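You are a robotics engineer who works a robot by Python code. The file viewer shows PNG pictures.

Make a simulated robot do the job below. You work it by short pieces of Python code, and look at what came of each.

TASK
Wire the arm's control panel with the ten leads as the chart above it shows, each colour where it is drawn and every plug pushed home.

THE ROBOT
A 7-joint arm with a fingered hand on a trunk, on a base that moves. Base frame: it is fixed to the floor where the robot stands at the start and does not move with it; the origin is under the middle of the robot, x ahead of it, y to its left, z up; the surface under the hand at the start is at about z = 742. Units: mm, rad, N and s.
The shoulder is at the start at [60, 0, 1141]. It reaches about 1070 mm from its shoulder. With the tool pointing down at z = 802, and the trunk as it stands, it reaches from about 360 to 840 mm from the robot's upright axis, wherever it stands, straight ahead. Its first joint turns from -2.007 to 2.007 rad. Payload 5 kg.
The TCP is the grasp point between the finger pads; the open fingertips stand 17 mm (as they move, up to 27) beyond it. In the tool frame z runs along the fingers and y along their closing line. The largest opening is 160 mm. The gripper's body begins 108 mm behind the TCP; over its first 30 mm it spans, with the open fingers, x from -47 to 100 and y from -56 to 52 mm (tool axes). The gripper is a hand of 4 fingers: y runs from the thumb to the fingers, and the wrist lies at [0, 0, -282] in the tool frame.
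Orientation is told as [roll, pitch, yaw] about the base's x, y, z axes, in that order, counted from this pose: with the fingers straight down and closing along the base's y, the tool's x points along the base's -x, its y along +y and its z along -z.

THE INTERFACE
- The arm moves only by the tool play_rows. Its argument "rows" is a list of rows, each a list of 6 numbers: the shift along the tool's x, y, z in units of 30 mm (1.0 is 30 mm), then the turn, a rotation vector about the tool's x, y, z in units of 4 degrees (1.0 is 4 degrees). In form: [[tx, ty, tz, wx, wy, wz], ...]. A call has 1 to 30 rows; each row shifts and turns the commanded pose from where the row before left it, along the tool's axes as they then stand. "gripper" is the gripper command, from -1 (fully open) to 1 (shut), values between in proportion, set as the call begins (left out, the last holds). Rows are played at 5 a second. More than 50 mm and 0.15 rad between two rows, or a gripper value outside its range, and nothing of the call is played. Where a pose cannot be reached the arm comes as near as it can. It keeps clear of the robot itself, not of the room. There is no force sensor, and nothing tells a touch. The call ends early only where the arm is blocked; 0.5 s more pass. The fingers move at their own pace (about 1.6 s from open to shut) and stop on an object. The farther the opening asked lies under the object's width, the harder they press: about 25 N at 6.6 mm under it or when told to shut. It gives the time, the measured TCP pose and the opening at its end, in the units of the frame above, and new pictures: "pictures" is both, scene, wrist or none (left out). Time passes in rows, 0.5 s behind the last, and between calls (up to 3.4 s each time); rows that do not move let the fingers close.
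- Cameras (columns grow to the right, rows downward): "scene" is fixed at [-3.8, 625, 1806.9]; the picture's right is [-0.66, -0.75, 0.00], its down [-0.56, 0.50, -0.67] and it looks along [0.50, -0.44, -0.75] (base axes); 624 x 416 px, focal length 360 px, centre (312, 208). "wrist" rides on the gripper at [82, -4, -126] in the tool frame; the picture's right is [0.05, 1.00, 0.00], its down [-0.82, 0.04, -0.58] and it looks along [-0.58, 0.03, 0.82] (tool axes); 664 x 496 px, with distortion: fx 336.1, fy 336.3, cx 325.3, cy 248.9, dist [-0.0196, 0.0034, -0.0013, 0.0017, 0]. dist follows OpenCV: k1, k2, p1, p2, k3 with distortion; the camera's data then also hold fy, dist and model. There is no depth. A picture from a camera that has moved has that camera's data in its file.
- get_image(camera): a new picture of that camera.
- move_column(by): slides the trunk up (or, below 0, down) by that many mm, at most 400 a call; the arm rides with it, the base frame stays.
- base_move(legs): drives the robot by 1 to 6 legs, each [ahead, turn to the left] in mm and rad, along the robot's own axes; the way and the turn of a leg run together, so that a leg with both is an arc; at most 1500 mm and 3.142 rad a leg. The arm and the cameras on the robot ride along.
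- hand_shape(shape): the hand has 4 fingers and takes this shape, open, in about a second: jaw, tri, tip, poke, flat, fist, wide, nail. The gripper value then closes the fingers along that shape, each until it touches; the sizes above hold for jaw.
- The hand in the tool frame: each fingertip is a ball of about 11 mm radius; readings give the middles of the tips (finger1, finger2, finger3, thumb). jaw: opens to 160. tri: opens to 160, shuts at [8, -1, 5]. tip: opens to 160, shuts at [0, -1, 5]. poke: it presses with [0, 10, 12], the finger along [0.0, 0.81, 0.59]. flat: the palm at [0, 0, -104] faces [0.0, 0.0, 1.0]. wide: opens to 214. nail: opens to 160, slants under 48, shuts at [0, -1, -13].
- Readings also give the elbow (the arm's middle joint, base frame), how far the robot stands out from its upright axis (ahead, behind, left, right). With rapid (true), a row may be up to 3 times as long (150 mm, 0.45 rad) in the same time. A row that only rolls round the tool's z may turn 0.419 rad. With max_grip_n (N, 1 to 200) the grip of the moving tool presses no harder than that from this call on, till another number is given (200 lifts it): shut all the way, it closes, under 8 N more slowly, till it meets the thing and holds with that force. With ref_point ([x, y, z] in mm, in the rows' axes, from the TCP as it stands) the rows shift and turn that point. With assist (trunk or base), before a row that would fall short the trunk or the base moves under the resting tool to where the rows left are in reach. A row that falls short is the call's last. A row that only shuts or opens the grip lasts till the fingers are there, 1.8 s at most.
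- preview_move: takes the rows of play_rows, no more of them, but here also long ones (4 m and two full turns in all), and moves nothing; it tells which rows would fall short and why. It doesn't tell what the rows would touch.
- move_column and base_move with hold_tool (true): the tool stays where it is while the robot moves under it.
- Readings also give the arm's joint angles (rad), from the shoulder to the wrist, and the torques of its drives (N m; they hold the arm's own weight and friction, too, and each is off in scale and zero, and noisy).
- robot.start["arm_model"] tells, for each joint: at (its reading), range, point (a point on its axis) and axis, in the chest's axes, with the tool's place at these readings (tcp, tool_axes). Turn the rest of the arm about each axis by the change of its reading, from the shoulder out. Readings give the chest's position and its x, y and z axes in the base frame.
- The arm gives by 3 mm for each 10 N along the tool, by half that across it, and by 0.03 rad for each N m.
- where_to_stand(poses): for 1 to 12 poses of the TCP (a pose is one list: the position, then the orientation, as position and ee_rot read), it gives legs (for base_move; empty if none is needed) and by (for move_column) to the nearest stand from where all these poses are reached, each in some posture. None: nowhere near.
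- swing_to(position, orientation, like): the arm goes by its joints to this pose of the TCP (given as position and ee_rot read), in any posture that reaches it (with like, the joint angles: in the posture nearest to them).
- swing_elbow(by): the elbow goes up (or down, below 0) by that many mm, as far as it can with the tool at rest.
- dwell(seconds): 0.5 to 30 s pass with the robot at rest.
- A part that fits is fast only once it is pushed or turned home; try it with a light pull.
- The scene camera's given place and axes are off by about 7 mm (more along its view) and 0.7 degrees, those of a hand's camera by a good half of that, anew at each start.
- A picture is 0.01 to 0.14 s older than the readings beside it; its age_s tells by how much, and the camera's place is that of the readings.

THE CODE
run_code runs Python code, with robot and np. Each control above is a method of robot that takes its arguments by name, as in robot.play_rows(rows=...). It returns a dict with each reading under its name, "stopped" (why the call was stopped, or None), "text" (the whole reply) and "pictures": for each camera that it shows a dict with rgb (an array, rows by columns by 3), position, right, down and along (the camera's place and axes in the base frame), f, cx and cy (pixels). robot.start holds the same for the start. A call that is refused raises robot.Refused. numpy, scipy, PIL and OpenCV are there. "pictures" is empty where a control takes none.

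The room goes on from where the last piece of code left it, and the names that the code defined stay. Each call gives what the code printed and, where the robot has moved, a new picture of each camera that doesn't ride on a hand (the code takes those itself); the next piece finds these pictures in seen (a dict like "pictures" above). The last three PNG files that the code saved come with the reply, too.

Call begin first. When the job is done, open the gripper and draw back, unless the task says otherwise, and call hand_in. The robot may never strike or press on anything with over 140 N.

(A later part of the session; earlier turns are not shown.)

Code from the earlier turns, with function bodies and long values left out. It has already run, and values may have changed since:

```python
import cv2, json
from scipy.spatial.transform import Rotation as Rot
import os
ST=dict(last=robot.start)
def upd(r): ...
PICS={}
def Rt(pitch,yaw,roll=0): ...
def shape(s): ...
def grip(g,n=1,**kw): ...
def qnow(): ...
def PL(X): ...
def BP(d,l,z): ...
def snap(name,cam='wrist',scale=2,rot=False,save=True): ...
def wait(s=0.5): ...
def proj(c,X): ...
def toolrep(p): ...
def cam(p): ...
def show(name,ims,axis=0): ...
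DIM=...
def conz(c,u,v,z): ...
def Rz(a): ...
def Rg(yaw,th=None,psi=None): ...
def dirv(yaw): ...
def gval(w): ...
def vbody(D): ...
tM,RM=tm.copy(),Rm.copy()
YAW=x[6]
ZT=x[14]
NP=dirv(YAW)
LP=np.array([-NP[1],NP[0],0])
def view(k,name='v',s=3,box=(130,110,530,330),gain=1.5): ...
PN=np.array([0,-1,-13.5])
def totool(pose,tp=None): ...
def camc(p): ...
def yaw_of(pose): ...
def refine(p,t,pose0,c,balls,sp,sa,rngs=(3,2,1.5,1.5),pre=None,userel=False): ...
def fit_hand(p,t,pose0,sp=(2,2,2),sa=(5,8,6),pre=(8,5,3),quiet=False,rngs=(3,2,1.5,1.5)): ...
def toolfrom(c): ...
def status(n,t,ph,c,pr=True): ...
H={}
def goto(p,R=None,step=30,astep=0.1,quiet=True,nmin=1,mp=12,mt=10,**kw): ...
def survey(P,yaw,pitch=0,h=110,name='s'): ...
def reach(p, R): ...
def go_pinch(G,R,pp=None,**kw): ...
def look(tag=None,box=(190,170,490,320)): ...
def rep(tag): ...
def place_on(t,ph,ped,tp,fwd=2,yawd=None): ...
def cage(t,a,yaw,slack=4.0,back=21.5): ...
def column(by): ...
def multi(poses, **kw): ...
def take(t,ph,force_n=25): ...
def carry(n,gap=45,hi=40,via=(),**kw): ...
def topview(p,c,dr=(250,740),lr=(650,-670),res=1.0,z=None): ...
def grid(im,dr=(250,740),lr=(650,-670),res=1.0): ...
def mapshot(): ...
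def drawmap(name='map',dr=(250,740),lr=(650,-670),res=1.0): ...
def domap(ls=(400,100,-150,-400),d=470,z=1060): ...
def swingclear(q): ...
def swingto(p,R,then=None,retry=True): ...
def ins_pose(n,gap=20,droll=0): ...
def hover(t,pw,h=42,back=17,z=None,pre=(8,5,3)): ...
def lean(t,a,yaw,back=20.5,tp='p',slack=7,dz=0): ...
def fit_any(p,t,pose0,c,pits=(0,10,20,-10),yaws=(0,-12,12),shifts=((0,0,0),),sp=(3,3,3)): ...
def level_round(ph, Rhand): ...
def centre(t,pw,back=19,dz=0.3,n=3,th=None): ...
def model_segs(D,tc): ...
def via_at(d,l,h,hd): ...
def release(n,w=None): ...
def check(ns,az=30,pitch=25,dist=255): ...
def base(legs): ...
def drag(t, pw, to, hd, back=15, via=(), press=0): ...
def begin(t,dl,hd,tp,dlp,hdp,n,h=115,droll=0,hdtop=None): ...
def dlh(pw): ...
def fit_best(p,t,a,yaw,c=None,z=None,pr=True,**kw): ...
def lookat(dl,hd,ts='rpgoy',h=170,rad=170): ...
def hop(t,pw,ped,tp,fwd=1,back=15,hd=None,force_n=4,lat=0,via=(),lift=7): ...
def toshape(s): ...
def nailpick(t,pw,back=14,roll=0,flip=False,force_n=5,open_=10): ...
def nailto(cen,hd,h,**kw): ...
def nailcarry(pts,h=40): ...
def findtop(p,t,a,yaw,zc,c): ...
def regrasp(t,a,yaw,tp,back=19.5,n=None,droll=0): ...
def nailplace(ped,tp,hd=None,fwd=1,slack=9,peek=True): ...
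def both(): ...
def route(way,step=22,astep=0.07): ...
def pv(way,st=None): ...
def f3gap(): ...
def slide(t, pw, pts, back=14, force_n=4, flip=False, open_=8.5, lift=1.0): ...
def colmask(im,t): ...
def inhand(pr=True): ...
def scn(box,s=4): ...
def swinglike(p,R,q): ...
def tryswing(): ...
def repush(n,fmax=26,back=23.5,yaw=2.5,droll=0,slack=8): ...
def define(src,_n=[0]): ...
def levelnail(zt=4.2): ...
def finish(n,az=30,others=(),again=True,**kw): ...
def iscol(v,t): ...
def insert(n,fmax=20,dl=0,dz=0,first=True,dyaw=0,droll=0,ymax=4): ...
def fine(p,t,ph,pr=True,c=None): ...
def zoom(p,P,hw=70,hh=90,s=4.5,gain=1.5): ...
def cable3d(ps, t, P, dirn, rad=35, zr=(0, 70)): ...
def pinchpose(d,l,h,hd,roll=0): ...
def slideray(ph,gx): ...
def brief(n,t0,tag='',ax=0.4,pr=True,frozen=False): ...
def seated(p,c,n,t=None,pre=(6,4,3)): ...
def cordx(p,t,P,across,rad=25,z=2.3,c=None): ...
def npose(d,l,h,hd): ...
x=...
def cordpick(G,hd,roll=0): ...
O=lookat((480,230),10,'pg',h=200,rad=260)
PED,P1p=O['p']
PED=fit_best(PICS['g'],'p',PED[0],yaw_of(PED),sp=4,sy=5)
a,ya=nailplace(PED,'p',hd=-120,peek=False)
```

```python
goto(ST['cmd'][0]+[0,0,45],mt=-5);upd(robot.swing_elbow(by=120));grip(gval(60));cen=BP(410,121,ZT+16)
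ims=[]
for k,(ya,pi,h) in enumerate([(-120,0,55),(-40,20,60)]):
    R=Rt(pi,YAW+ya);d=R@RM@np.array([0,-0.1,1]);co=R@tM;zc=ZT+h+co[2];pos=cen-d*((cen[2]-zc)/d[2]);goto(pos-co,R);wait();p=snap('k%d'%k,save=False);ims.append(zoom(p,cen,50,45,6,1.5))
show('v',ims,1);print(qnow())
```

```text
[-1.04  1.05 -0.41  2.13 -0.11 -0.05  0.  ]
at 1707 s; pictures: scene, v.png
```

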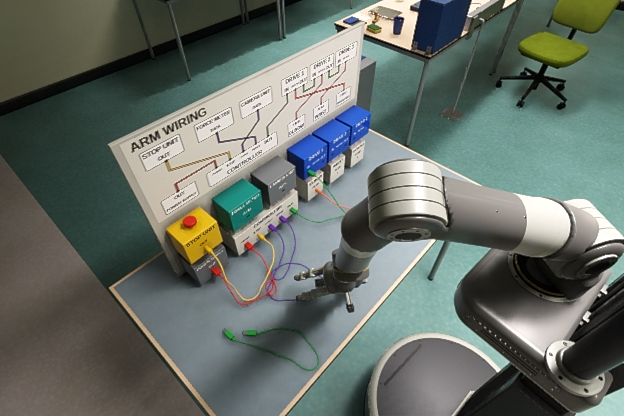

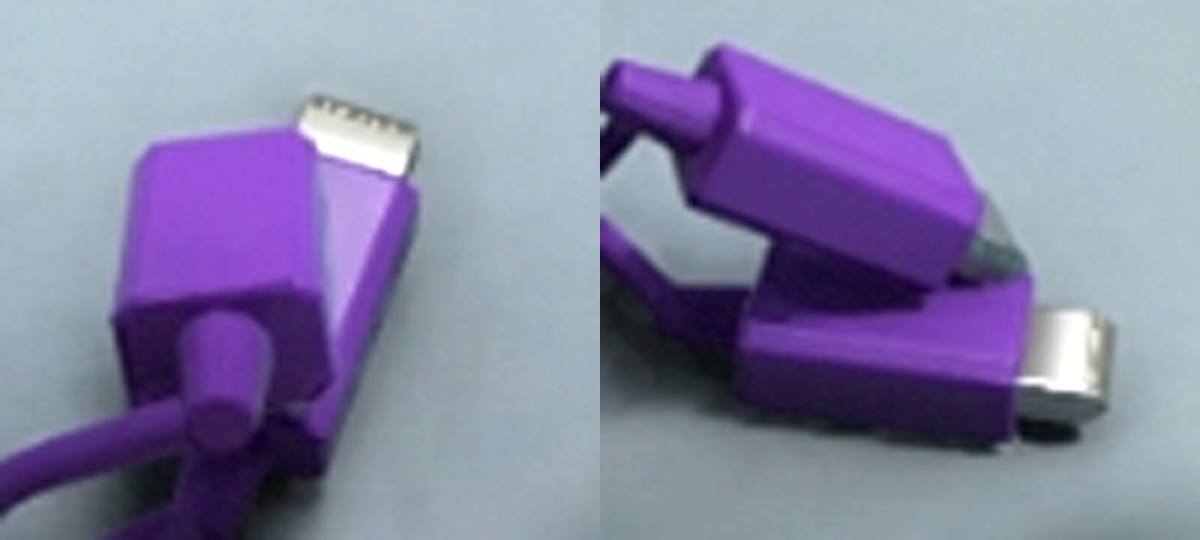

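```python
def tilted(a,hd,pit,roll=0): return a,Rz(YAW+hd)@Rot.from_euler('yx',[-pit,roll],degrees=True).as_matrix()
def fitmulti(p,t,poses,c=None,sp=(3,3,2),sa=(4,5,5),rngs=(5,3,2,1.5,1.5)):
    c=cam(p) if c is None else c;tp_,Rp=toolfrom(c);T=tp_+np.array(p['tips'])@Rp.T;out=[]
    for q in poses:
        try: pose,x,info=refine(p,t,q,c,[(T[1],11.3),(T[3],13.3)],sp,sa,rngs=rngs)
        except Exception: continue
        out.append((info['nin']-0.3*info['n'],pose,info,ST['ov']))
    s,pose,info,ST['ov']=max(out,key=lambda o:o[0]);print('multi',(PL(pose[0])-[0,0,ZT]).round(1),'rpy',(Rot.from_matrix(Rz(YAW).T@pose[1]).as_euler('xyz',degrees=True)*[1,-1,1]).round(1),info['n'],info['nin']);return pose
pr=[tilted(BP(409+dx,117+dy,ZT+17.5),-113,pi) for dx in(-3,0,3) for dy in(-3,0,3) for pi in(-27,)]
q1=fitmulti(PICS['k1'],'p',pr);o1=ST['ov'];q0=fitmulti(PICS['k0'],'p',[(q1[0]+BP(dx,dy,0),q1[1]) for dx in(-2,0,2) for dy in(-2,0,2)]);show('v',[ST['ov'],o1],1)
```

```text
multi [411.5 114.2  18.1] rpy [  -8.6  -30.9 -118.7] 53 46
multi [412.7 113.6  19.6] rpy [  -7.3  -30.9 -116.5] 59 48
at 1707 s; pictures: v.png
```

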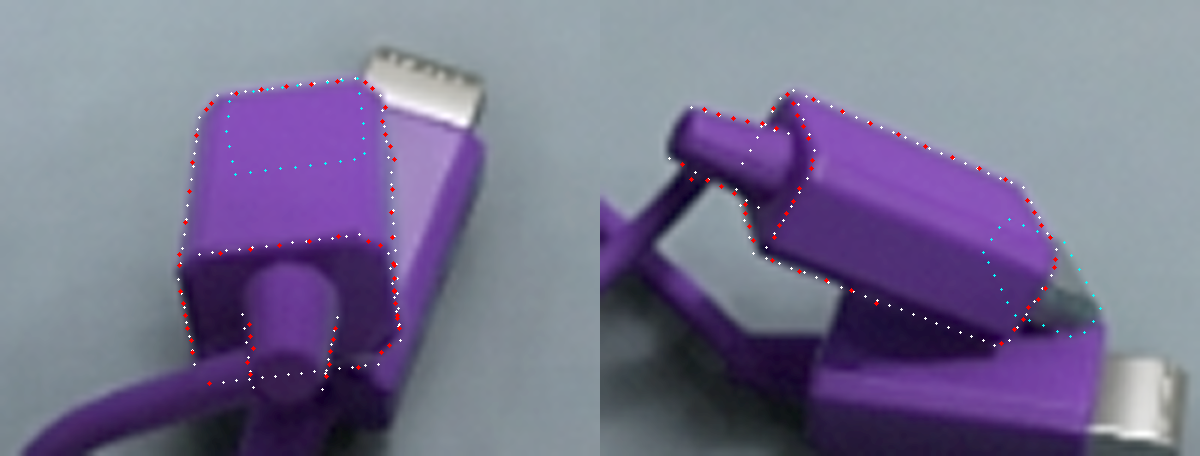

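```python
def regrasp2(t,pw,back=20.5,th=None,psi=None,slack=11):
    D=DIM[t];toshape('tip');grip(gval(D['W']+slack),max_grip_n=200);Rrel=Rg(0,th,psi)
    R=pw[1]@Rrel;G=pw[0]-back*pw[1][:,0];go_pinch(G+[0,0,36],R);go_pinch(G+[0,0,14],R,step=11,mt=0);p=snap('g',save=False)
    pw=fitmulti(p,t,[(pw[0]+BP(dx,dy,0),pw[1]) for dx,dy in((0,0),(2.5,0),(-2.5,0),(0,2.5),(0,-2.5))],c=camc(p),sp=(2,2,2),sa=(2,2,2))
    R=pw[1]@Rrel;G=pw[0]-back*pw[1][:,0]+0.5*pw[1][:,2];go_pinch(G,R,step=7,mt=-5)
    for i in range(3):
        p=snap('g',save=False);pw=fitmulti(p,t,[pw],c=camc(p),sp=(1,2,2),sa=(1.5,2,2))
        ph=totool(pw,ST['cmd']);T=(np.array(p['tips'])-ph[0])@ph[1];e=np.array([-back,-1.0,0.3])-(T[1]+T[3])/2;print('tips',T[[1,3]].round(1).tolist())
        if (abs(e[0])<1.6 and abs(e[1])<1.6 and abs(e[2])<1.0) or i==2: break
        goto(ST['cmd'][0]+0.8*pw[1]@np.clip(e,-4,4),mt=-5)
    show('v',[view('g',None,2,(220,170,460,320),1.3),cv2.resize(ST['ov'],(395,300),interpolation=cv2.INTER_AREA)],1);return pw,ph
pw=((q0[0]+q1[0])/2,q0[1]);pw,ph=regrasp2('p',pw);print(qnow())
```

```text
multi [413.6 117.1  17.9] rpy [  -7.   -31.6 -117.1] 62 48
multi [413.6 117.1  17.5] rpy [  -5.8  -31.6 -117. ] 56 41
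tips [[-22.1, 23.8, 1.3], [-19.1, -26.4, -0.9]]
[-0.83  1.17 -0.39  1.74  0.24  0.58  0.39]
at 1714 s; pictures: scene, v.png
```

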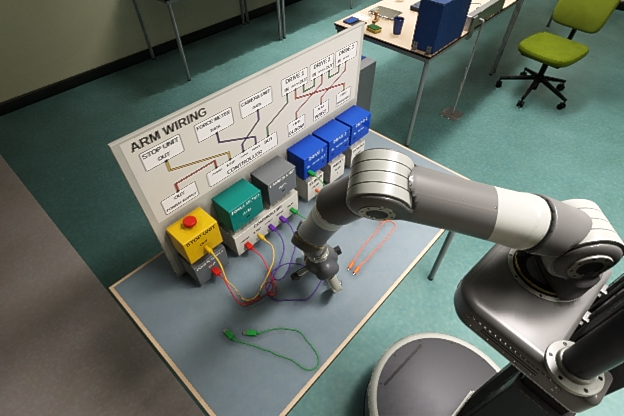

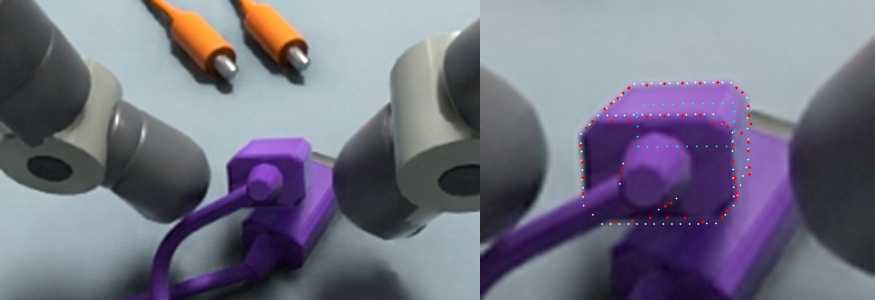

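```python
take('p',ph)
def goins(n,via,gap=35,hi=70,**kw):
    route(via,step=20)
    if qnow()[1]>1.4 or abs(qnow()[2])>0.8: upd(robot.swing_elbow(by=140));print('elbow',qnow())
    carry(n,gap=gap,hi=hi,**kw);H['ph']=fine(PICS['g'],H['t'],H['ph'],pr=2);status(n,H['t'],H['ph'],H['c']);both();print('f3',f3gap())
goins('cam_d',[via_at(420,110,140,-110),via_at(480,70,190,-60),via_at(540,40,190,-15)])
```

```text
opening 12.4
hand d [ 1.8  0.7 -1.   0.5 -1.5  4.6] sd [0.8 0.1 0.1 0.7 0.2 0.3] n 38 26 mad 0.29 tips [[-22.0, 16.2, 1.9], [-23.6, -18.0, 1.8], [-2.8, 93.8, 30.0]]
elbow [-1.03  0.96 -0.72  2.32  0.15 -0.7  -0.45]
q [-0.68  1.01 -0.64  1.95 -0.32 -0.69 -0.41]
hand d [ 0.  -0.3 -0.1 -0.2  0.  -0.8] sd [0.7 0.1 0.2 0.8 0.2 0.4] n 39 27 mad 0.31 tips [[-22.3, 16.4, 2.1], [-23.3, -17.8, 1.8], [-4.2, 94.2, 30.5]]
nloc 64 tip rel socket (in,left,up) [-35.88  -2.68   0.9 ] roll,pitch,yaw [-0.4 -0.3 -0.7]
fine 18.4 41 29 (-2.5, 0) dyaw -0.1 tip shift [ 0.2  0.  -0. ] tips [[-22.5, 16.4, 2.1], [-23.5, -17.8, 1.9]]
fine 17.4 37 27 (-5, 2) dyaw -0.6 tip shift [ 2.   0.  -0.3] tips [[-24.4, 16.0, 2.4], [-25.1, -18.2, 2.4]]
tip rel socket (in,left,up) [-35.7   -2.68   0.87] roll,pitch,yaw [-0.3 -0.2 -0.8]
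f3 37.741249160568486
at 1731 s; pictures: scene, v.png
```

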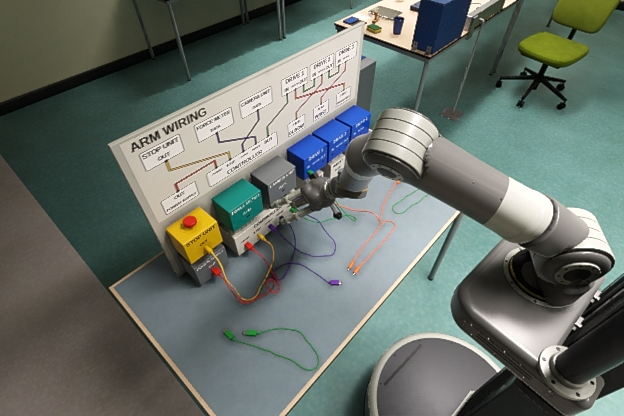

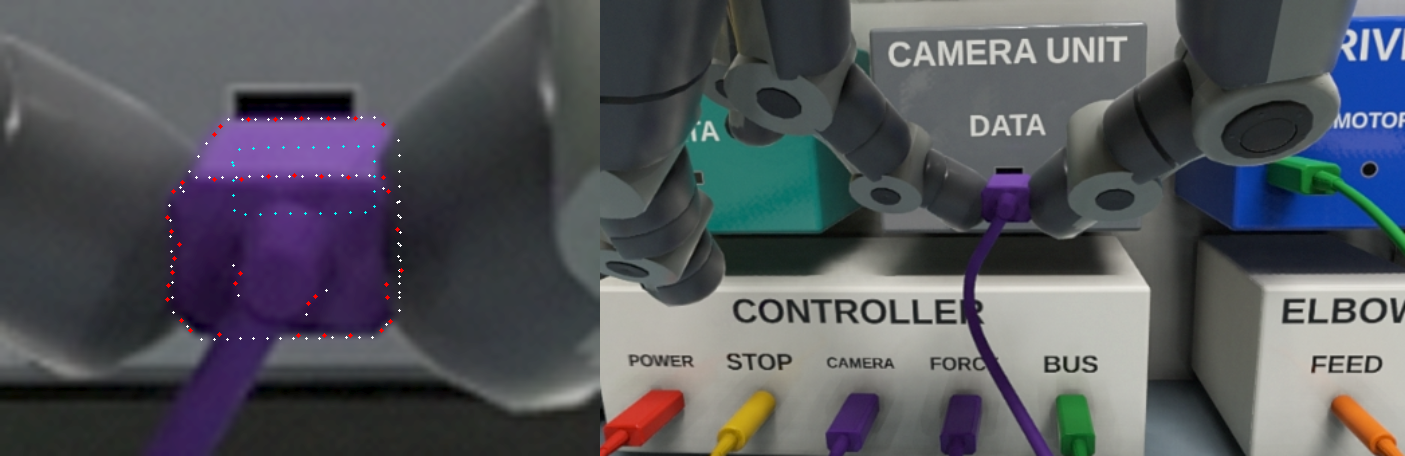

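```python
finish('cam_d',az=-30,dyaw=1.0,ymax=3)
```

```text
s tip [-7.6  0.5  0.1] py [0.8 1.1] F 0 lag 0.0 gx -23.0 f3 13 n 56
3 tip [-1.9 -0.5  0.7] py [0.5 1.2] F -2 lag -0.3 gx -23.0 f3 7 n 55
4 tip [-2.5  0.4  0.3] py [0.5 1.2] F -3 lag -0.9 gx -23.0 f3 8 n 55
6 tip [2.  0.6 0.1] py [0.3 1.2] F -3 lag -0.4 gx -23.0 f3 3 n 53
7 tip [ 3.4  1.1 -0. ] py [0.4 2.1] F -5 lag -1.3 gx -23.4 f3 2 n 53
8 tip [ 4.2  1.  -0. ] py [0.8 2.9] F -5 lag -2.4 gx -23.2 f3 3 n 52
9 tip [5.2 0.9 0. ] py [0.6 4. ] F -7 lag -3.1 gx -22.7 f3 3 n 53
10 tip [ 6.6  1.1 -0.1] py [0.1 4.6] F -10 lag -4.1 gx -22.9 f3 3 n 51
11 tip [8.2 0.8 0. ] py [0.2 4.3] F -11 lag -3.8 gx -22.0 f3 1 n 50
12 tip [ 9.7  0.8 -0. ] py [0.2 3.9] F -11 lag -4.6 gx -22.1 f3 -0 n 50
13 tip [10.4  0.9 -0.1] py [0.3 3.6] F -15 lag -6.7 gx -22.7 f3 -0 n 50
14 tip [ 9.8  0.7 -0. ] py [0.2 3. ] F -21 lag -8.4 gx -21.1 f3 -1 n 50
cam_d op 13.8 push (N,mm) [(2, 0.3), (6, 0.5), (11, 0.8), (15, 1.1), (20, 1.5), (23, 1.9), (27, 2.3)] f3 3
cam_d seated d [-1.  -0.1  0.1 -0.4 -0.4 -0.2] sd 0.3 46 34
at 1761 s; pictures: scene, rp.png, v.png
```

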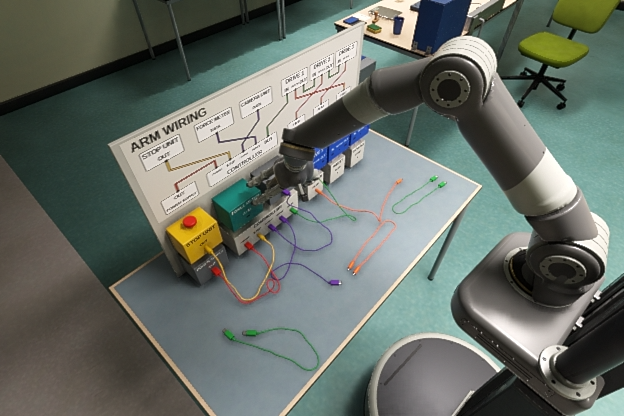

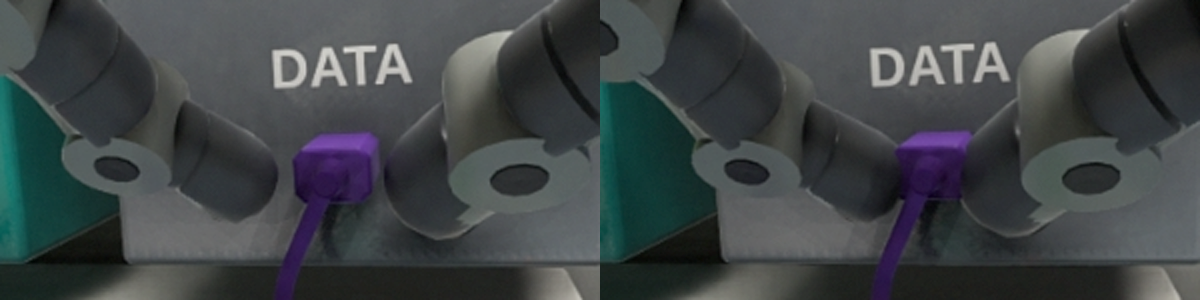

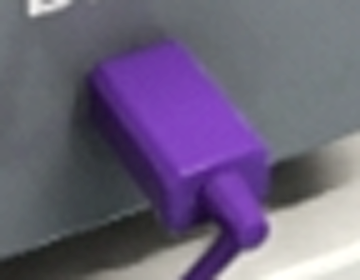

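```python
O=lookat((400,40),60,'op',h=170,rad=130);PED=O['p'][0]
toshape('nail');grip(gval(15),max_grip_n=200);R=Rt(0,YAW+90);G=BP(392,-70,ZT)
reach(G+[0,0,60]+12*LP-R@PN,R);p=snap('g',save=False);print(qnow())
for o in(-40,-20,0,20):
    P=G+o*LP;print(-70+o,[None if (x:=cordx(p,'o',P+k*NP,NP,rad=16)) is None else float(round(392+k+x,1)) for k in(0,20,40)])
```

```text
plug o [384.6  49.9   5.5] hd 97.2 n 25 18
plug o [384.6  49.9   5.5] hd 97.2 n 25 18
plug p [400.1 112.5   6.4] hd -137.9 n 20 18
[ 0.38  0.98  0.35  2.07 -1.28  0.36 -2.35]
-110 [391.0, None, 437.4]
-90 [390.8, None, 437.1]
-70 [392.0, None, 435.2]
-50 [391.9, None, 431.9]
at 1773 s; pictures: scene, s.png
```

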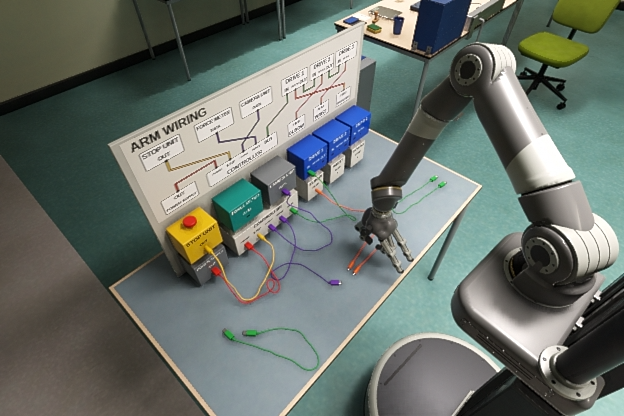

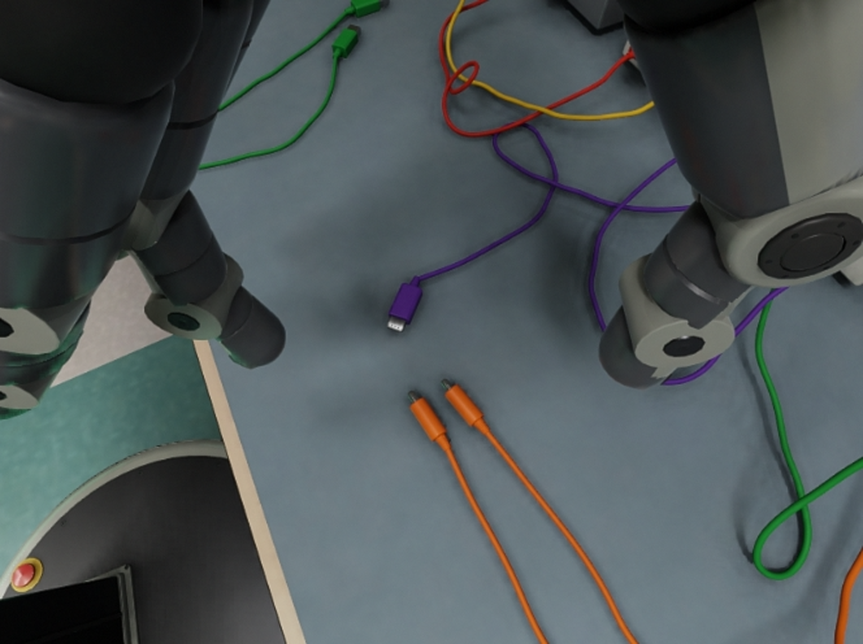

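```python
ims=cordpick(BP(392,-62,0),90,roll=-1.5)
route([npose(365,-105,40,95),npose(335,-125,40,95)],step=10);snap('g',save=False);ims.append(view('g',None,1,(0,150,664,450),1.3));show('v',ims,1)
goto(*npose(335,-125,31,95),step=10,mt=-2);grip(gval(30),max_grip_n=200);goto(ST['cmd'][0]+[0,0,60],mt=-2);toshape('tip')
O=lookat((390,10),70,'o',h=150,rad=110)
```

```text
[11.5 11.1 13.9] F 4
plug o [354.7 -20.3   6. ] hd 42.6 n 32 23
plug o [409.5  46.4   5.5] hd 102.1 n 24 22
at 1790 s; pictures: scene, v.png, s.png
```

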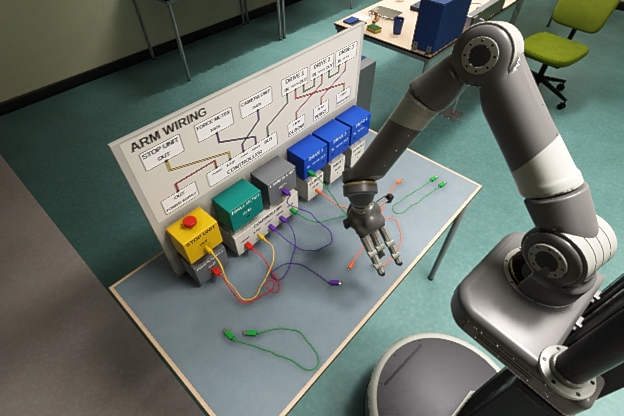

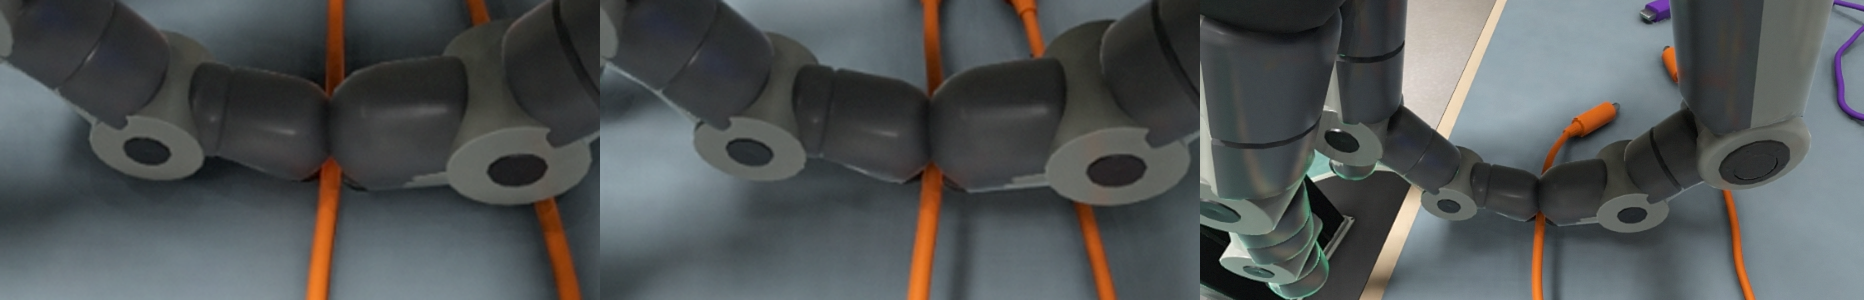

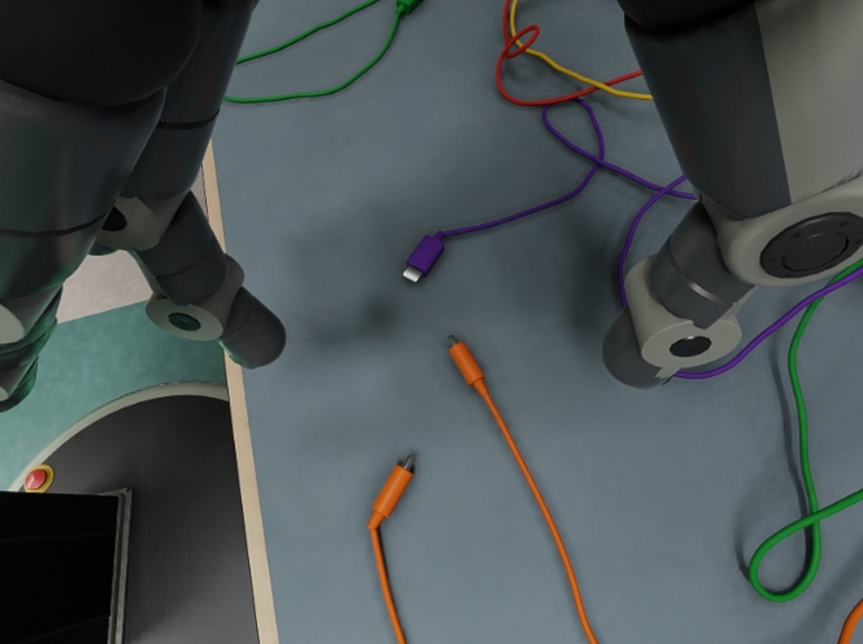

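```python
def nailplace2(ped,tp,hd,fwd=0.5,refit=True):
    # approach from behind, always moving forward; staged release
    t=H['t'];D=DIM[t];yA=hd+YAW;hp_=DIM[tp]['H'];zc=hp_+D['H']/2;fl=H.get('flip');cen=ped[0]-ped[1][:,0]*DIM[tp]['L']/2
    goto(*nailto(cen-(32 if fl else 40)*dirv(yA),hd,zc+20),step=14,astep=0.08,mt=-5);p=snap('g',save=False);ok=False
    if ST['last']['opening']<2: raise Exception('dropped')
    H['ph']=fit_hand(p,t,H['ph'],sp=(3,1.5,1.5 if not fl else 0.3),sa=(6,5,6) if not fl else (1,1,6),pre=(8,5,3),quiet=True)
    if fl and refit:
        try: ped=fit_best(p,tp,ped[0],yaw_of(ped),sp=2.5,sy=3,pre=(6,4,3));cen=ped[0]-ped[1][:,0]*DIM[tp]['L']/2;ok=True
        except Exception: os.path.exists('bad.png') and os.remove('bad.png')
    if not fl and refit:
        goto(*nailto(cen-2*dirv(yA)+20*dirv(yA-90),hd,zc+42),step=14,mt=-5);p=snap('g',save=False)
        try: ped=fit_best(p,tp,ped[0],yaw_of(ped),sp=2.5,sy=3,pre=(6,4,3));cen=ped[0]-ped[1][:,0]*DIM[tp]['L']/2;ok=True
        except Exception: os.path.exists('bad.png') and os.remove('bad.png')
    if not ok: print('pedestal not refitted');cen=cen-0.6*(toolrep(p)[0]-p['cmd'][0])
    Rw=nailto(cen,hd,zc)[1]@H['ph'][1];low=-((vbody(D)+[D['L']/2,0,0])@Rw.T)[:,2].min();roll=0 if D['rd'] else np.degrees(np.arcsin(Rw[2,1]))
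    zl=hp_+max(D['H']/2,low-0.5);bz=0.6*(toolrep(p)[0]-p['cmd'][0])[2];cen=cen+fwd*dirv(yA)-0.06*roll*dirv(yA+90)
    goto(*nailto(cen-10*dirv(yA),hd,zl+11),step=14,mt=-10);goto(*nailto(cen-2*dirv(yA),hd,zl+4-bz),step=7,mt=-15);goto(*nailto(cen,hd,zl-0.3-bz),step=2.5,mt=-15)
    i0=look();grip(gval(D['W']+3.5),max_grip_n=200);i1=look();grip(gval(D['W']+8),max_grip_n=200);wait(0.6);i2=look();show('pl',[i0,i1,i2],1)
    return np.r_[(cen+dirv(yA)*D['L']/2)[:2],ZT+zc],yA
def withdraw():
    D=DIM[H['t']];grip(gval(D['W']+13),max_grip_n=200);goto(ST['cmd'][0]+[0,0,34],step=8,mt=-15)
goto(BP(410,35,ZT+100),Rt(0,YAW+95))
nailpick('o',O['o'][1],back=14,force_n=7);inhand();print(qnow())
a,yA=nailplace2(PED,'p',85)
```

```text
plug o [413.5  43.5   7.1] hd 101.6 n 46 40
nail h [15.3 11.6 12.2] F -1 opening 7.3
in hand rpy [ -0.   -1.3 100.6] tips [[-15.2, 14.5, 2.7], [-14.6, -15.4, 4.7]] op 7.3
[ 0.21  1.04  0.4   1.99 -1.29  0.43 -2.4 ]
plug p [403.5 111.    6.1] hd -137.3 n 25 18
at 1811 s; pictures: scene, pl.png
```

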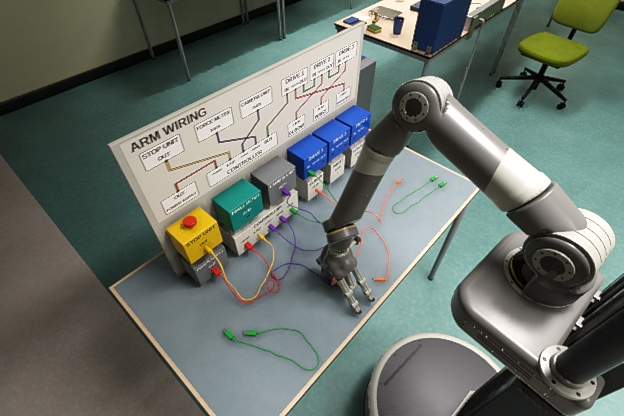

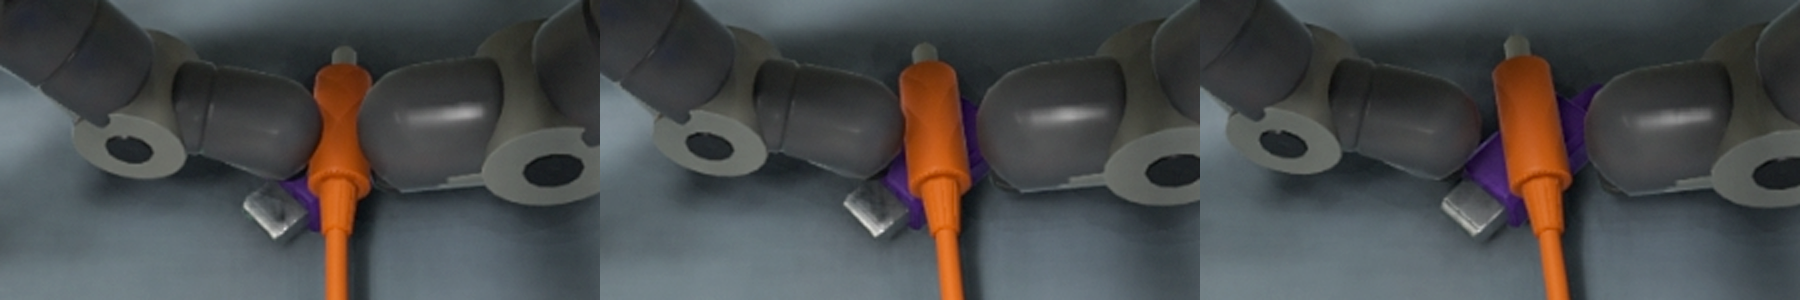

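```python
withdraw();pw,ph=regrasp('o',a,yA+7,'p',back=20.5,n='wrist',droll=22);print(qnow())
```

```text
top [400.7 131.5  18.6] hd 96.1 pitch 0.8 39 35
swung [-0.01  1.   -0.11  1.84 -1.81 -1.25 -0.83] cost 3.3
tips [[-22.5, 22.6, 2.5], [-20.0, -23.6, -1.3]] 66 58
[ 0.01  1.28 -0.09  1.66 -1.77 -1.18 -0.94]
at 1828 s; pictures: scene, v.png
```

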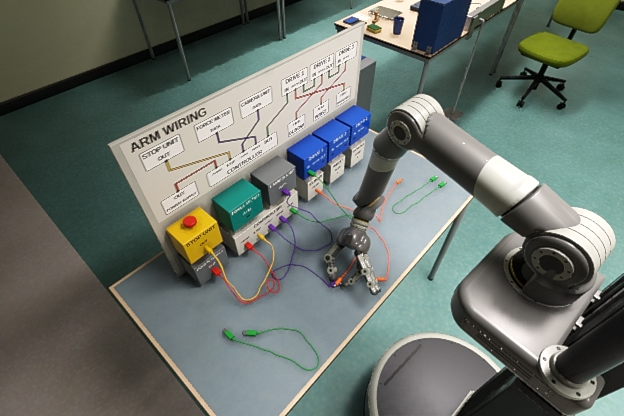

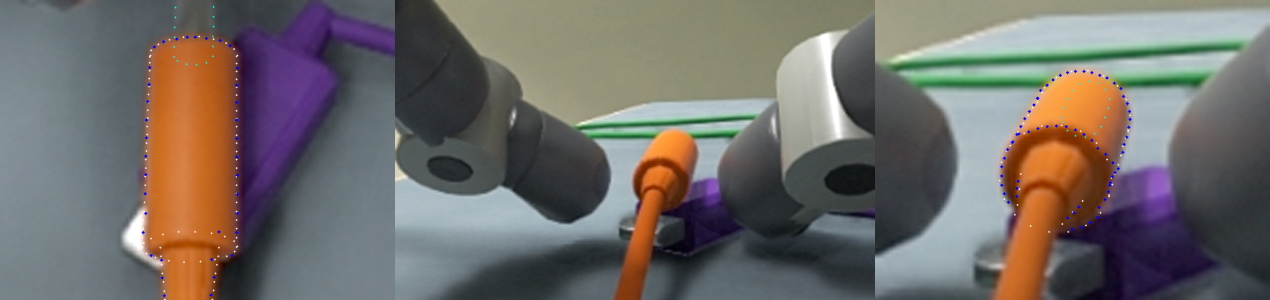

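```python
take('o',ph);H['ph']=level_round(H['ph'],Rg(0))
goins('wrist',[via_at(410,100,130,90),via_at(430,-100,170,50),via_at(490,-270,160,10)],hi=50,droll=22)
t_,R_=toolfrom(H['c']);print(PL(t_+R_@np.array(ST['last']['fingertips'][2])))
```

```text
opening 9.7
hand d [ 0.1 -0.7  0.5  0.   1.4  2. ] sd [0.7 0.1 0.2 0.1 0.2 0.2] n 48 37 mad 0.17 tips [[-21.8, 13.0, 1.4], [-21.5, -14.8, 0.3], [-4.5, 94.6, 29.9]]
q [ 0.49  1.37 -0.09  1.24 -1.32 -0.97  0.04]
hand d [-2.4 -0.4  0.9  0.   1.3 -0.3] sd [0.6 0.1 0.2 0.1 0.2 0.2] n 49 37 mad 0.18 tips [[-19.5, 13.4, 0.6], [-19.0, -14.4, -0.5], [-3.4, 95.1, 29.2]]
nloc 26 tip rel socket (in,left,up) [-38.08  -0.6    1.87] roll,pitch,yaw [21.7 -1.4  0.3]
fine 26.5 49 39 (0, -2) dyaw -0.0 tip shift [-0.6 -0.1  0.1] tips [[-18.9, 13.5, 0.4], [-18.4, -14.4, -0.7]]
fine 26.4 49 39 (2.5, -2) dyaw -0.0 tip shift [-0.6 -0.1  0.1] tips [[-18.9, 13.5, 0.4], [-18.4, -14.4, -0.7]]
tip rel socket (in,left,up) [-38.7   -0.7    1.94] roll,pitch,yaw [21.7 -1.5  0.3]
f3 44.365039660048055
[ 672.48 -186.43  853.1 ]
at 1843 s; pictures: scene, v.png
```

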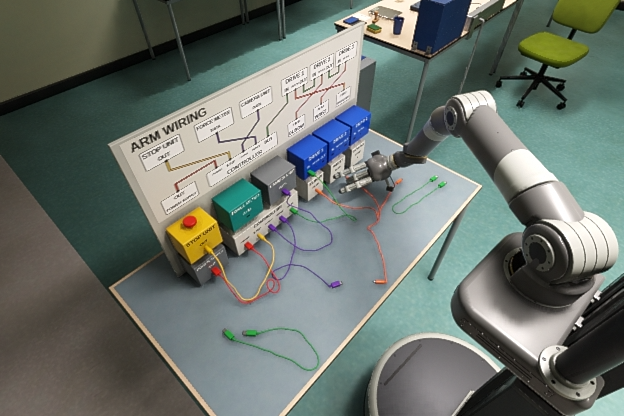

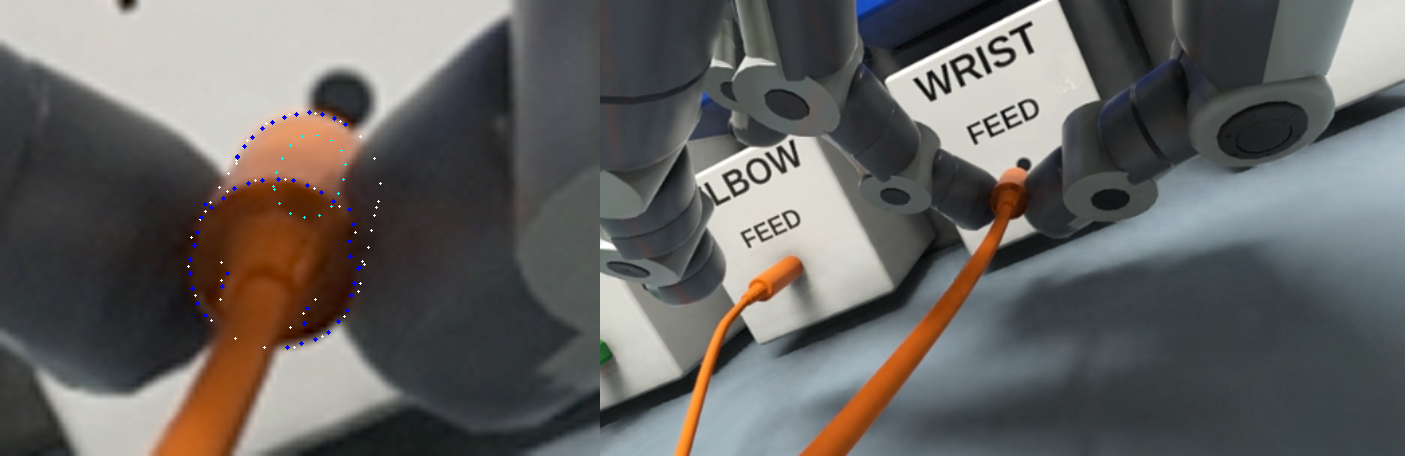

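```python
H['ph']=slideray(H['ph'],-20.3);finish('wrist',az=30,others=['elbow'],droll=28,ymax=0)
```

```text
s tip [-9.9  0.  -0.9] py [0.1 0.1] F 0 lag -1.8 gx -20.3 f3 58 n 15
4 tip [-1.5 -0.1 -0.1] py [-0.   0.2] F 0 lag -1.5 gx -20.3 f3 49 n 13
5 tip [1.  0.  0.1] py [-0.4  0.6] F -1 lag -0.9 gx -19.9 f3 47 n 12
6 tip [2.1 0.1 0.1] py [-0.  1.] F -3 lag -1.8 gx -19.6 f3 46 n 11
7 tip [3.3 0.1 0.1] py [0.2 1. ] F -4 lag -2.5 gx -19.4 f3 44 n 11
8 tip [4.4 0.2 0.2] py [0.4 1.3] F -8 lag -3.0 gx -18.8 f3 42 n 11
9 tip [4.8 0.1 0.3] py [0.1 1.3] F -10 lag -4.3 gx -18.3 f3 42 n 11
10 tip [8.6 0.1 0.2] py [-0.2  1.2] F -10 lag -3.0 gx -18.5 f3 38 n 10
11 tip [10.6  0.3  0.2] py [-0.   0.8] F -11 lag -3.8 gx -19.1 f3 37 n 10
12 tip [11.3  0.4  0.1] py [0.1 0.9] F -16 lag -5.8 gx -19.7 f3 37 n 10
13 tip [11.6  0.4  0.1] py [0.2 0.6] F -19 lag -7.8 gx -20.1 f3 36 n 10
14 tip [11.5  0.3  0.2] py [0.3 0.3] F -21 lag -9.7 gx -19.7 f3 36 n 10
wrist op 8.3 push (N,mm) [(5, 0.3), (10, 0.4), (15, 0.9), (18, 1.0), (23, 1.5), (25, 1.9), (27, 2.1)] f3 44
wrist seated d [-0.5  0.1 -0.2 -0.  -1.6 -0.4] sd 0.3 41 33
elbow seated d [-0.   0.  -0.   0.  -0.  -0.1] sd 0.4 20 19
at 1874 s; pictures: scene, rp.png, v.png
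```

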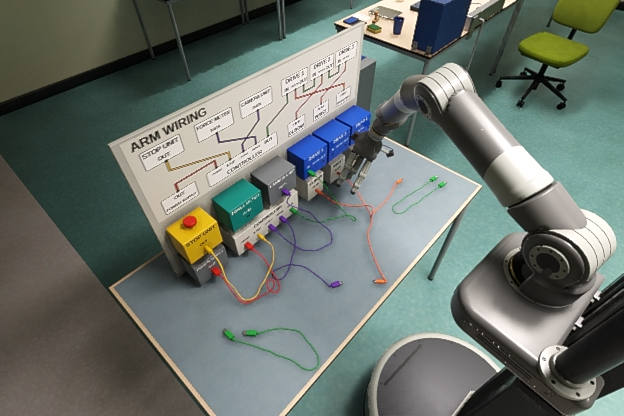

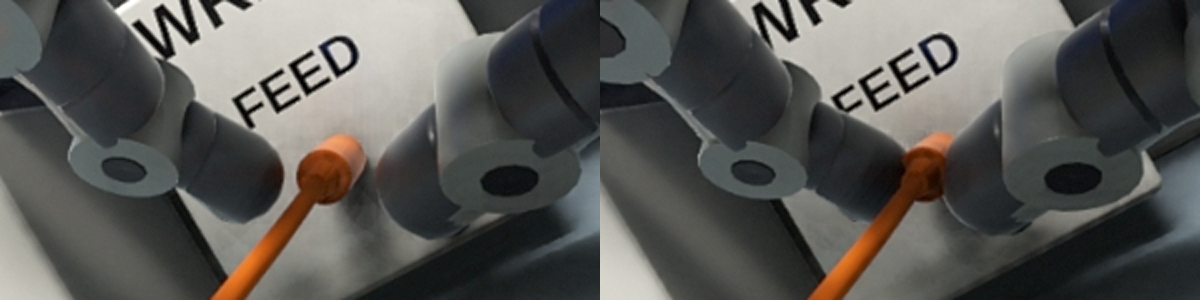

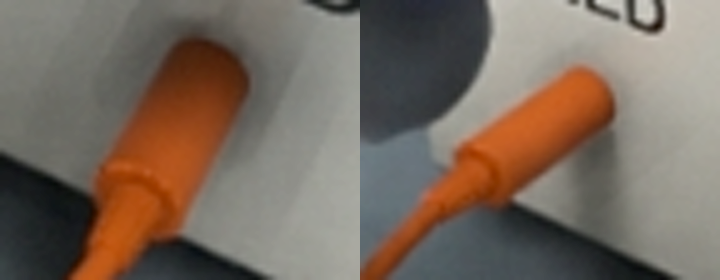

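```python
goto(ST['cmd'][0]+BP(-80,0,80));shape('wide');ims=[]
swingto(np.array([330,450,1130.]),Rt(20,90));ims.append(snap('e0',save=False)['rgb'][::-1,::-1]);print(qnow())
reach(np.array([150,520,1130.]),Rt(20,150));ims.append(snap('e1',save=False)['rgb'][::-1,::-1]);print(qnow())
reach(np.array([230,560,1330.]),Rt(95,130));ims.append(snap('e2',save=False)['rgb'][::-1,::-1]);print(qnow())
u=proj(cam(PICS['e2']),np.array([-3.8,625,1806.9]));print('scene cam at',[663,495]-u)
show('v',ims,1)
```

```text
swung [-0.91  0.35 -0.16  1.87 -2.45 -0.85  0.66] cost 2.6
[-0.91  0.35 -0.16  1.87 -2.45 -0.85  0.66]
[-0.94  0.43  0.14  1.75 -2.47 -1.15  0.13]
[-0.25  0.67  0.54  1.74 -1.24 -1.69 -0.23]
scene cam at [272.99 116.54]
at 1889 s; pictures: scene, v.png
```

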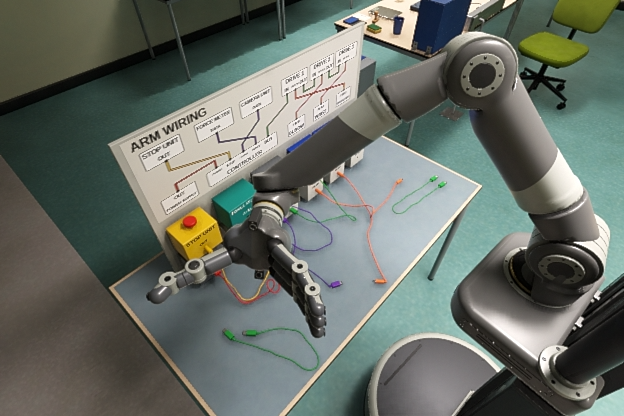

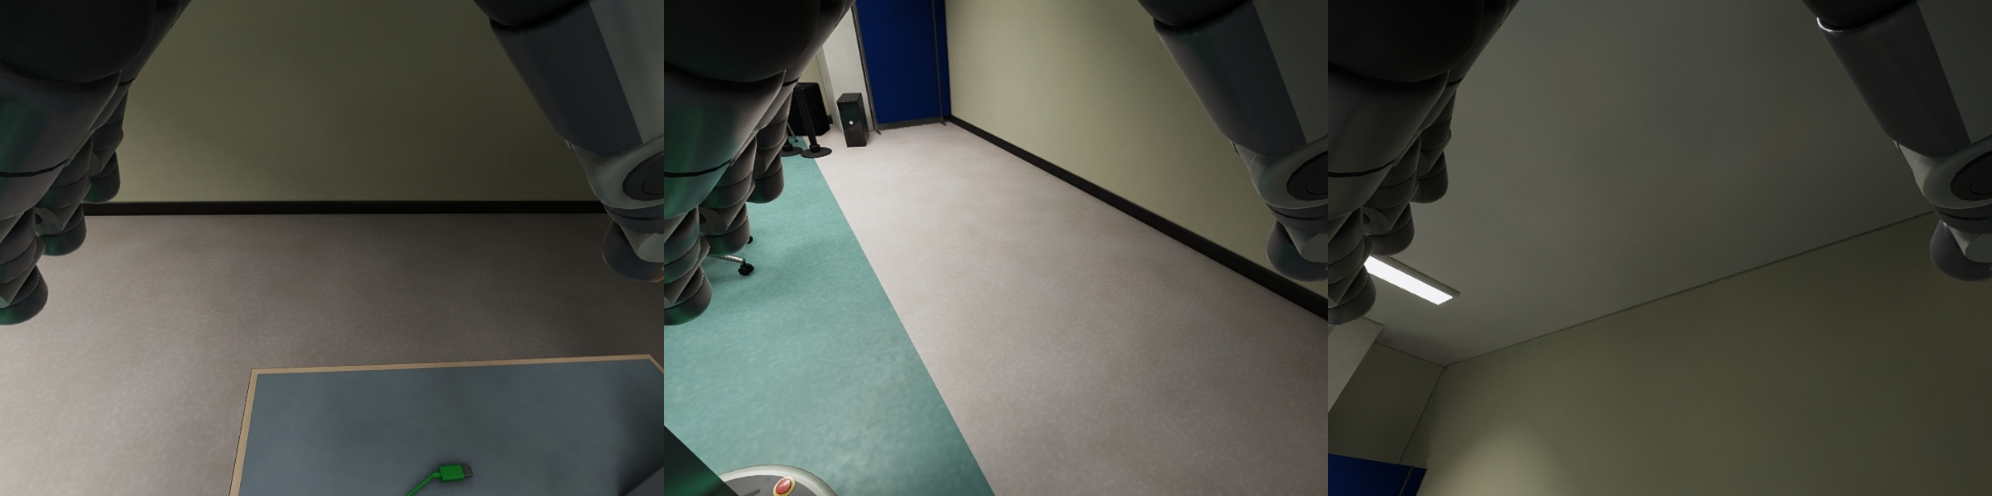

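```python
def floor(k,u,v,z=0): return conz(cam(PICS[k]),663-u,495-v,z).round()
print('wheel',floor('e1',81,275),floor('e1',85,245),'wall',floor('e0',330,214),floor('e0',590,212))
swingto(np.array([350,0,1050.]),Rt(0,0));print(ST['last']['stands out'],ST['last']['robot x, y, heading'],ST['last']['elbow'])
```

```text
wheel [-1667.  -113.     0.] [-1997.  -118.     0.] wall [ 216. 2503.    0.] [2261. 2723.    0.]
swung [ 0.08  0.2   0.09  2.3  -0.22  0.74 -1.74] cost 3.5
[498.0, 302.0, 345.0, 345.0] [-90.5, -1.0, 0.008] [80.9, -5.4, 1625.2]
at 1894 s; pictures: scene
```

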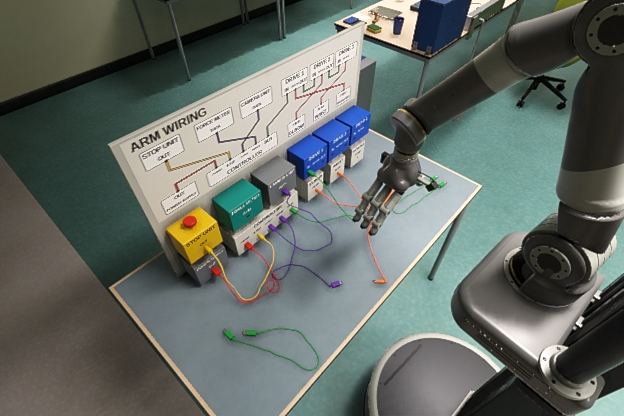

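```python
def rxy(): return np.array(ST['last']['robot x, y, heading'])
def driveto(x,y,h=None,back=False):
    x0,y0,h0=rxy();d=np.hypot(x-x0,y-y0);a=np.arctan2(y-y0,x-x0)+(np.pi if back else 0);w=lambda a:float((a+np.pi)%(2*np.pi)-np.pi)
    legs=[[0,w(a-h0)],[float(-d if back else d),0]]+([[0,w(h-a)]] if h is not None else [])
    r=base([l for l in legs if abs(l[0])>1 or abs(l[1])>0.01])
    if r['stopped']: raise Exception(r['stopped'])
base([[-240,0]]);driveto(-300,1220);driveto(880,1230,np.radians(-90+5.7));print(PL(np.r_[rxy()[:2],0]));snap('g',rot=True,scale=1.3)
```

```text
base [-332.0, 1.4, 0.005] None [109.0, -0.7, 1050.6]
base [-325.7, 1229.1, 1.575] None [-328.1, 1669.5, 1050.6]
base [886.5, 1216.8, -1.494] None [921.9, 772.5, 1048.5]
[1003.2  1122.53    0.  ]
at 1919 s; pictures: scene, g.png
```

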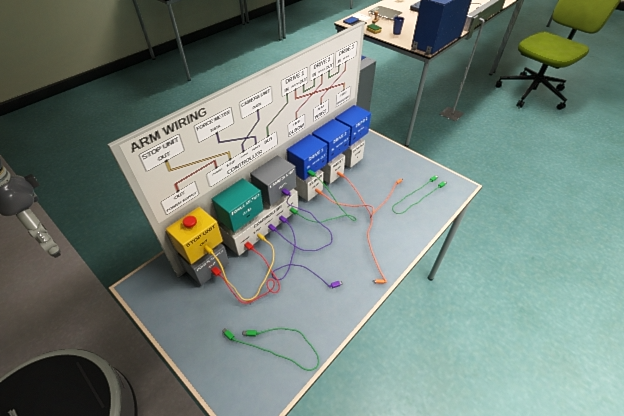

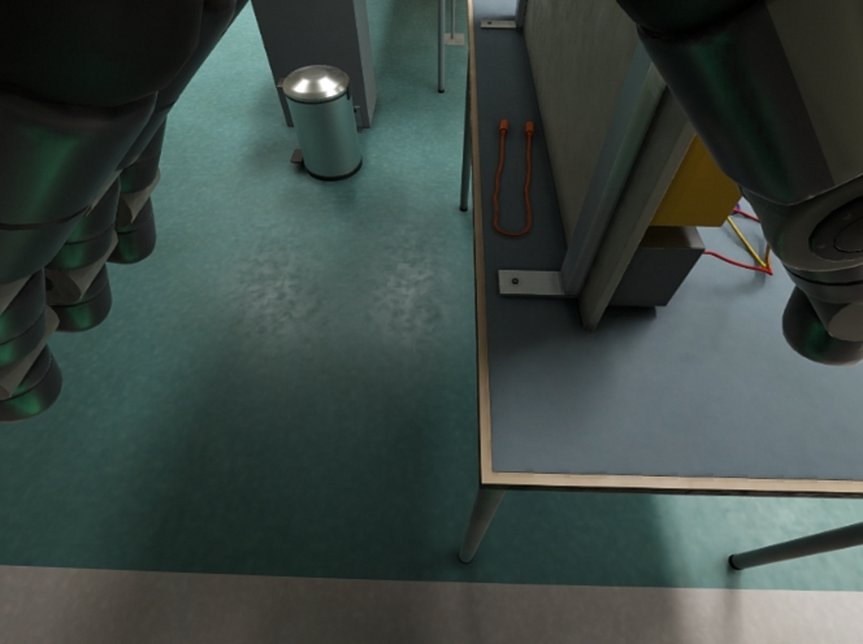

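```python
p=PICS['g'];c=cam(p)
def pt(u,v,z=ZT): return PL(conz(c,663-u/1.3,495-v/1.3,z)).round()
for n,(u,v,z) in dict(apex=(513,235,ZT+2),plugL=(504,127,ZT+6),plugR=(530,130,ZT+6),plate1=(499,293,ZT+5),plate2=(499,270,ZT+5),post1=(563,293,ZT+5),post2=(560,271,ZT+5),post3=(578,296,ZT+5),boardb=(584,328,ZT),boardf=(597,329,ZT),boardfar=(540,120,ZT),corner=(481,485,ZT),leg1=(465,560,0),leg2=(735,565,0)).items(): print(n,pt(u,v,z))
im,ok,uv,Pc=topview(p,c,(780,1000),(660,-40),1.0);show('map',[cv2.resize(grid((255*np.clip(im/255*1.8,0,1)**0.8).astype(np.uint8),(780,1000),(660,-40),1.0),None,fx=2,fy=2)])
```

```text
apex [899. 304. 743.]
plugL [896.  37. 747.]
plugR [851.  45. 747.]
plate1 [924. 412. 746.]
plate2 [922. 373. 746.]
post1 [844. 409. 746.]
post2 [843. 372. 746.]
post3 [826. 413. 746.]
boardb [824. 458. 741.]
boardf [809. 459. 741.]
boardfar [828.   1. 741.]
corner [953. 644. 741.]
leg1 [927. 622.   0.]
leg2 [281. 617.   0.]
at 1919 s; pictures: map.png
```

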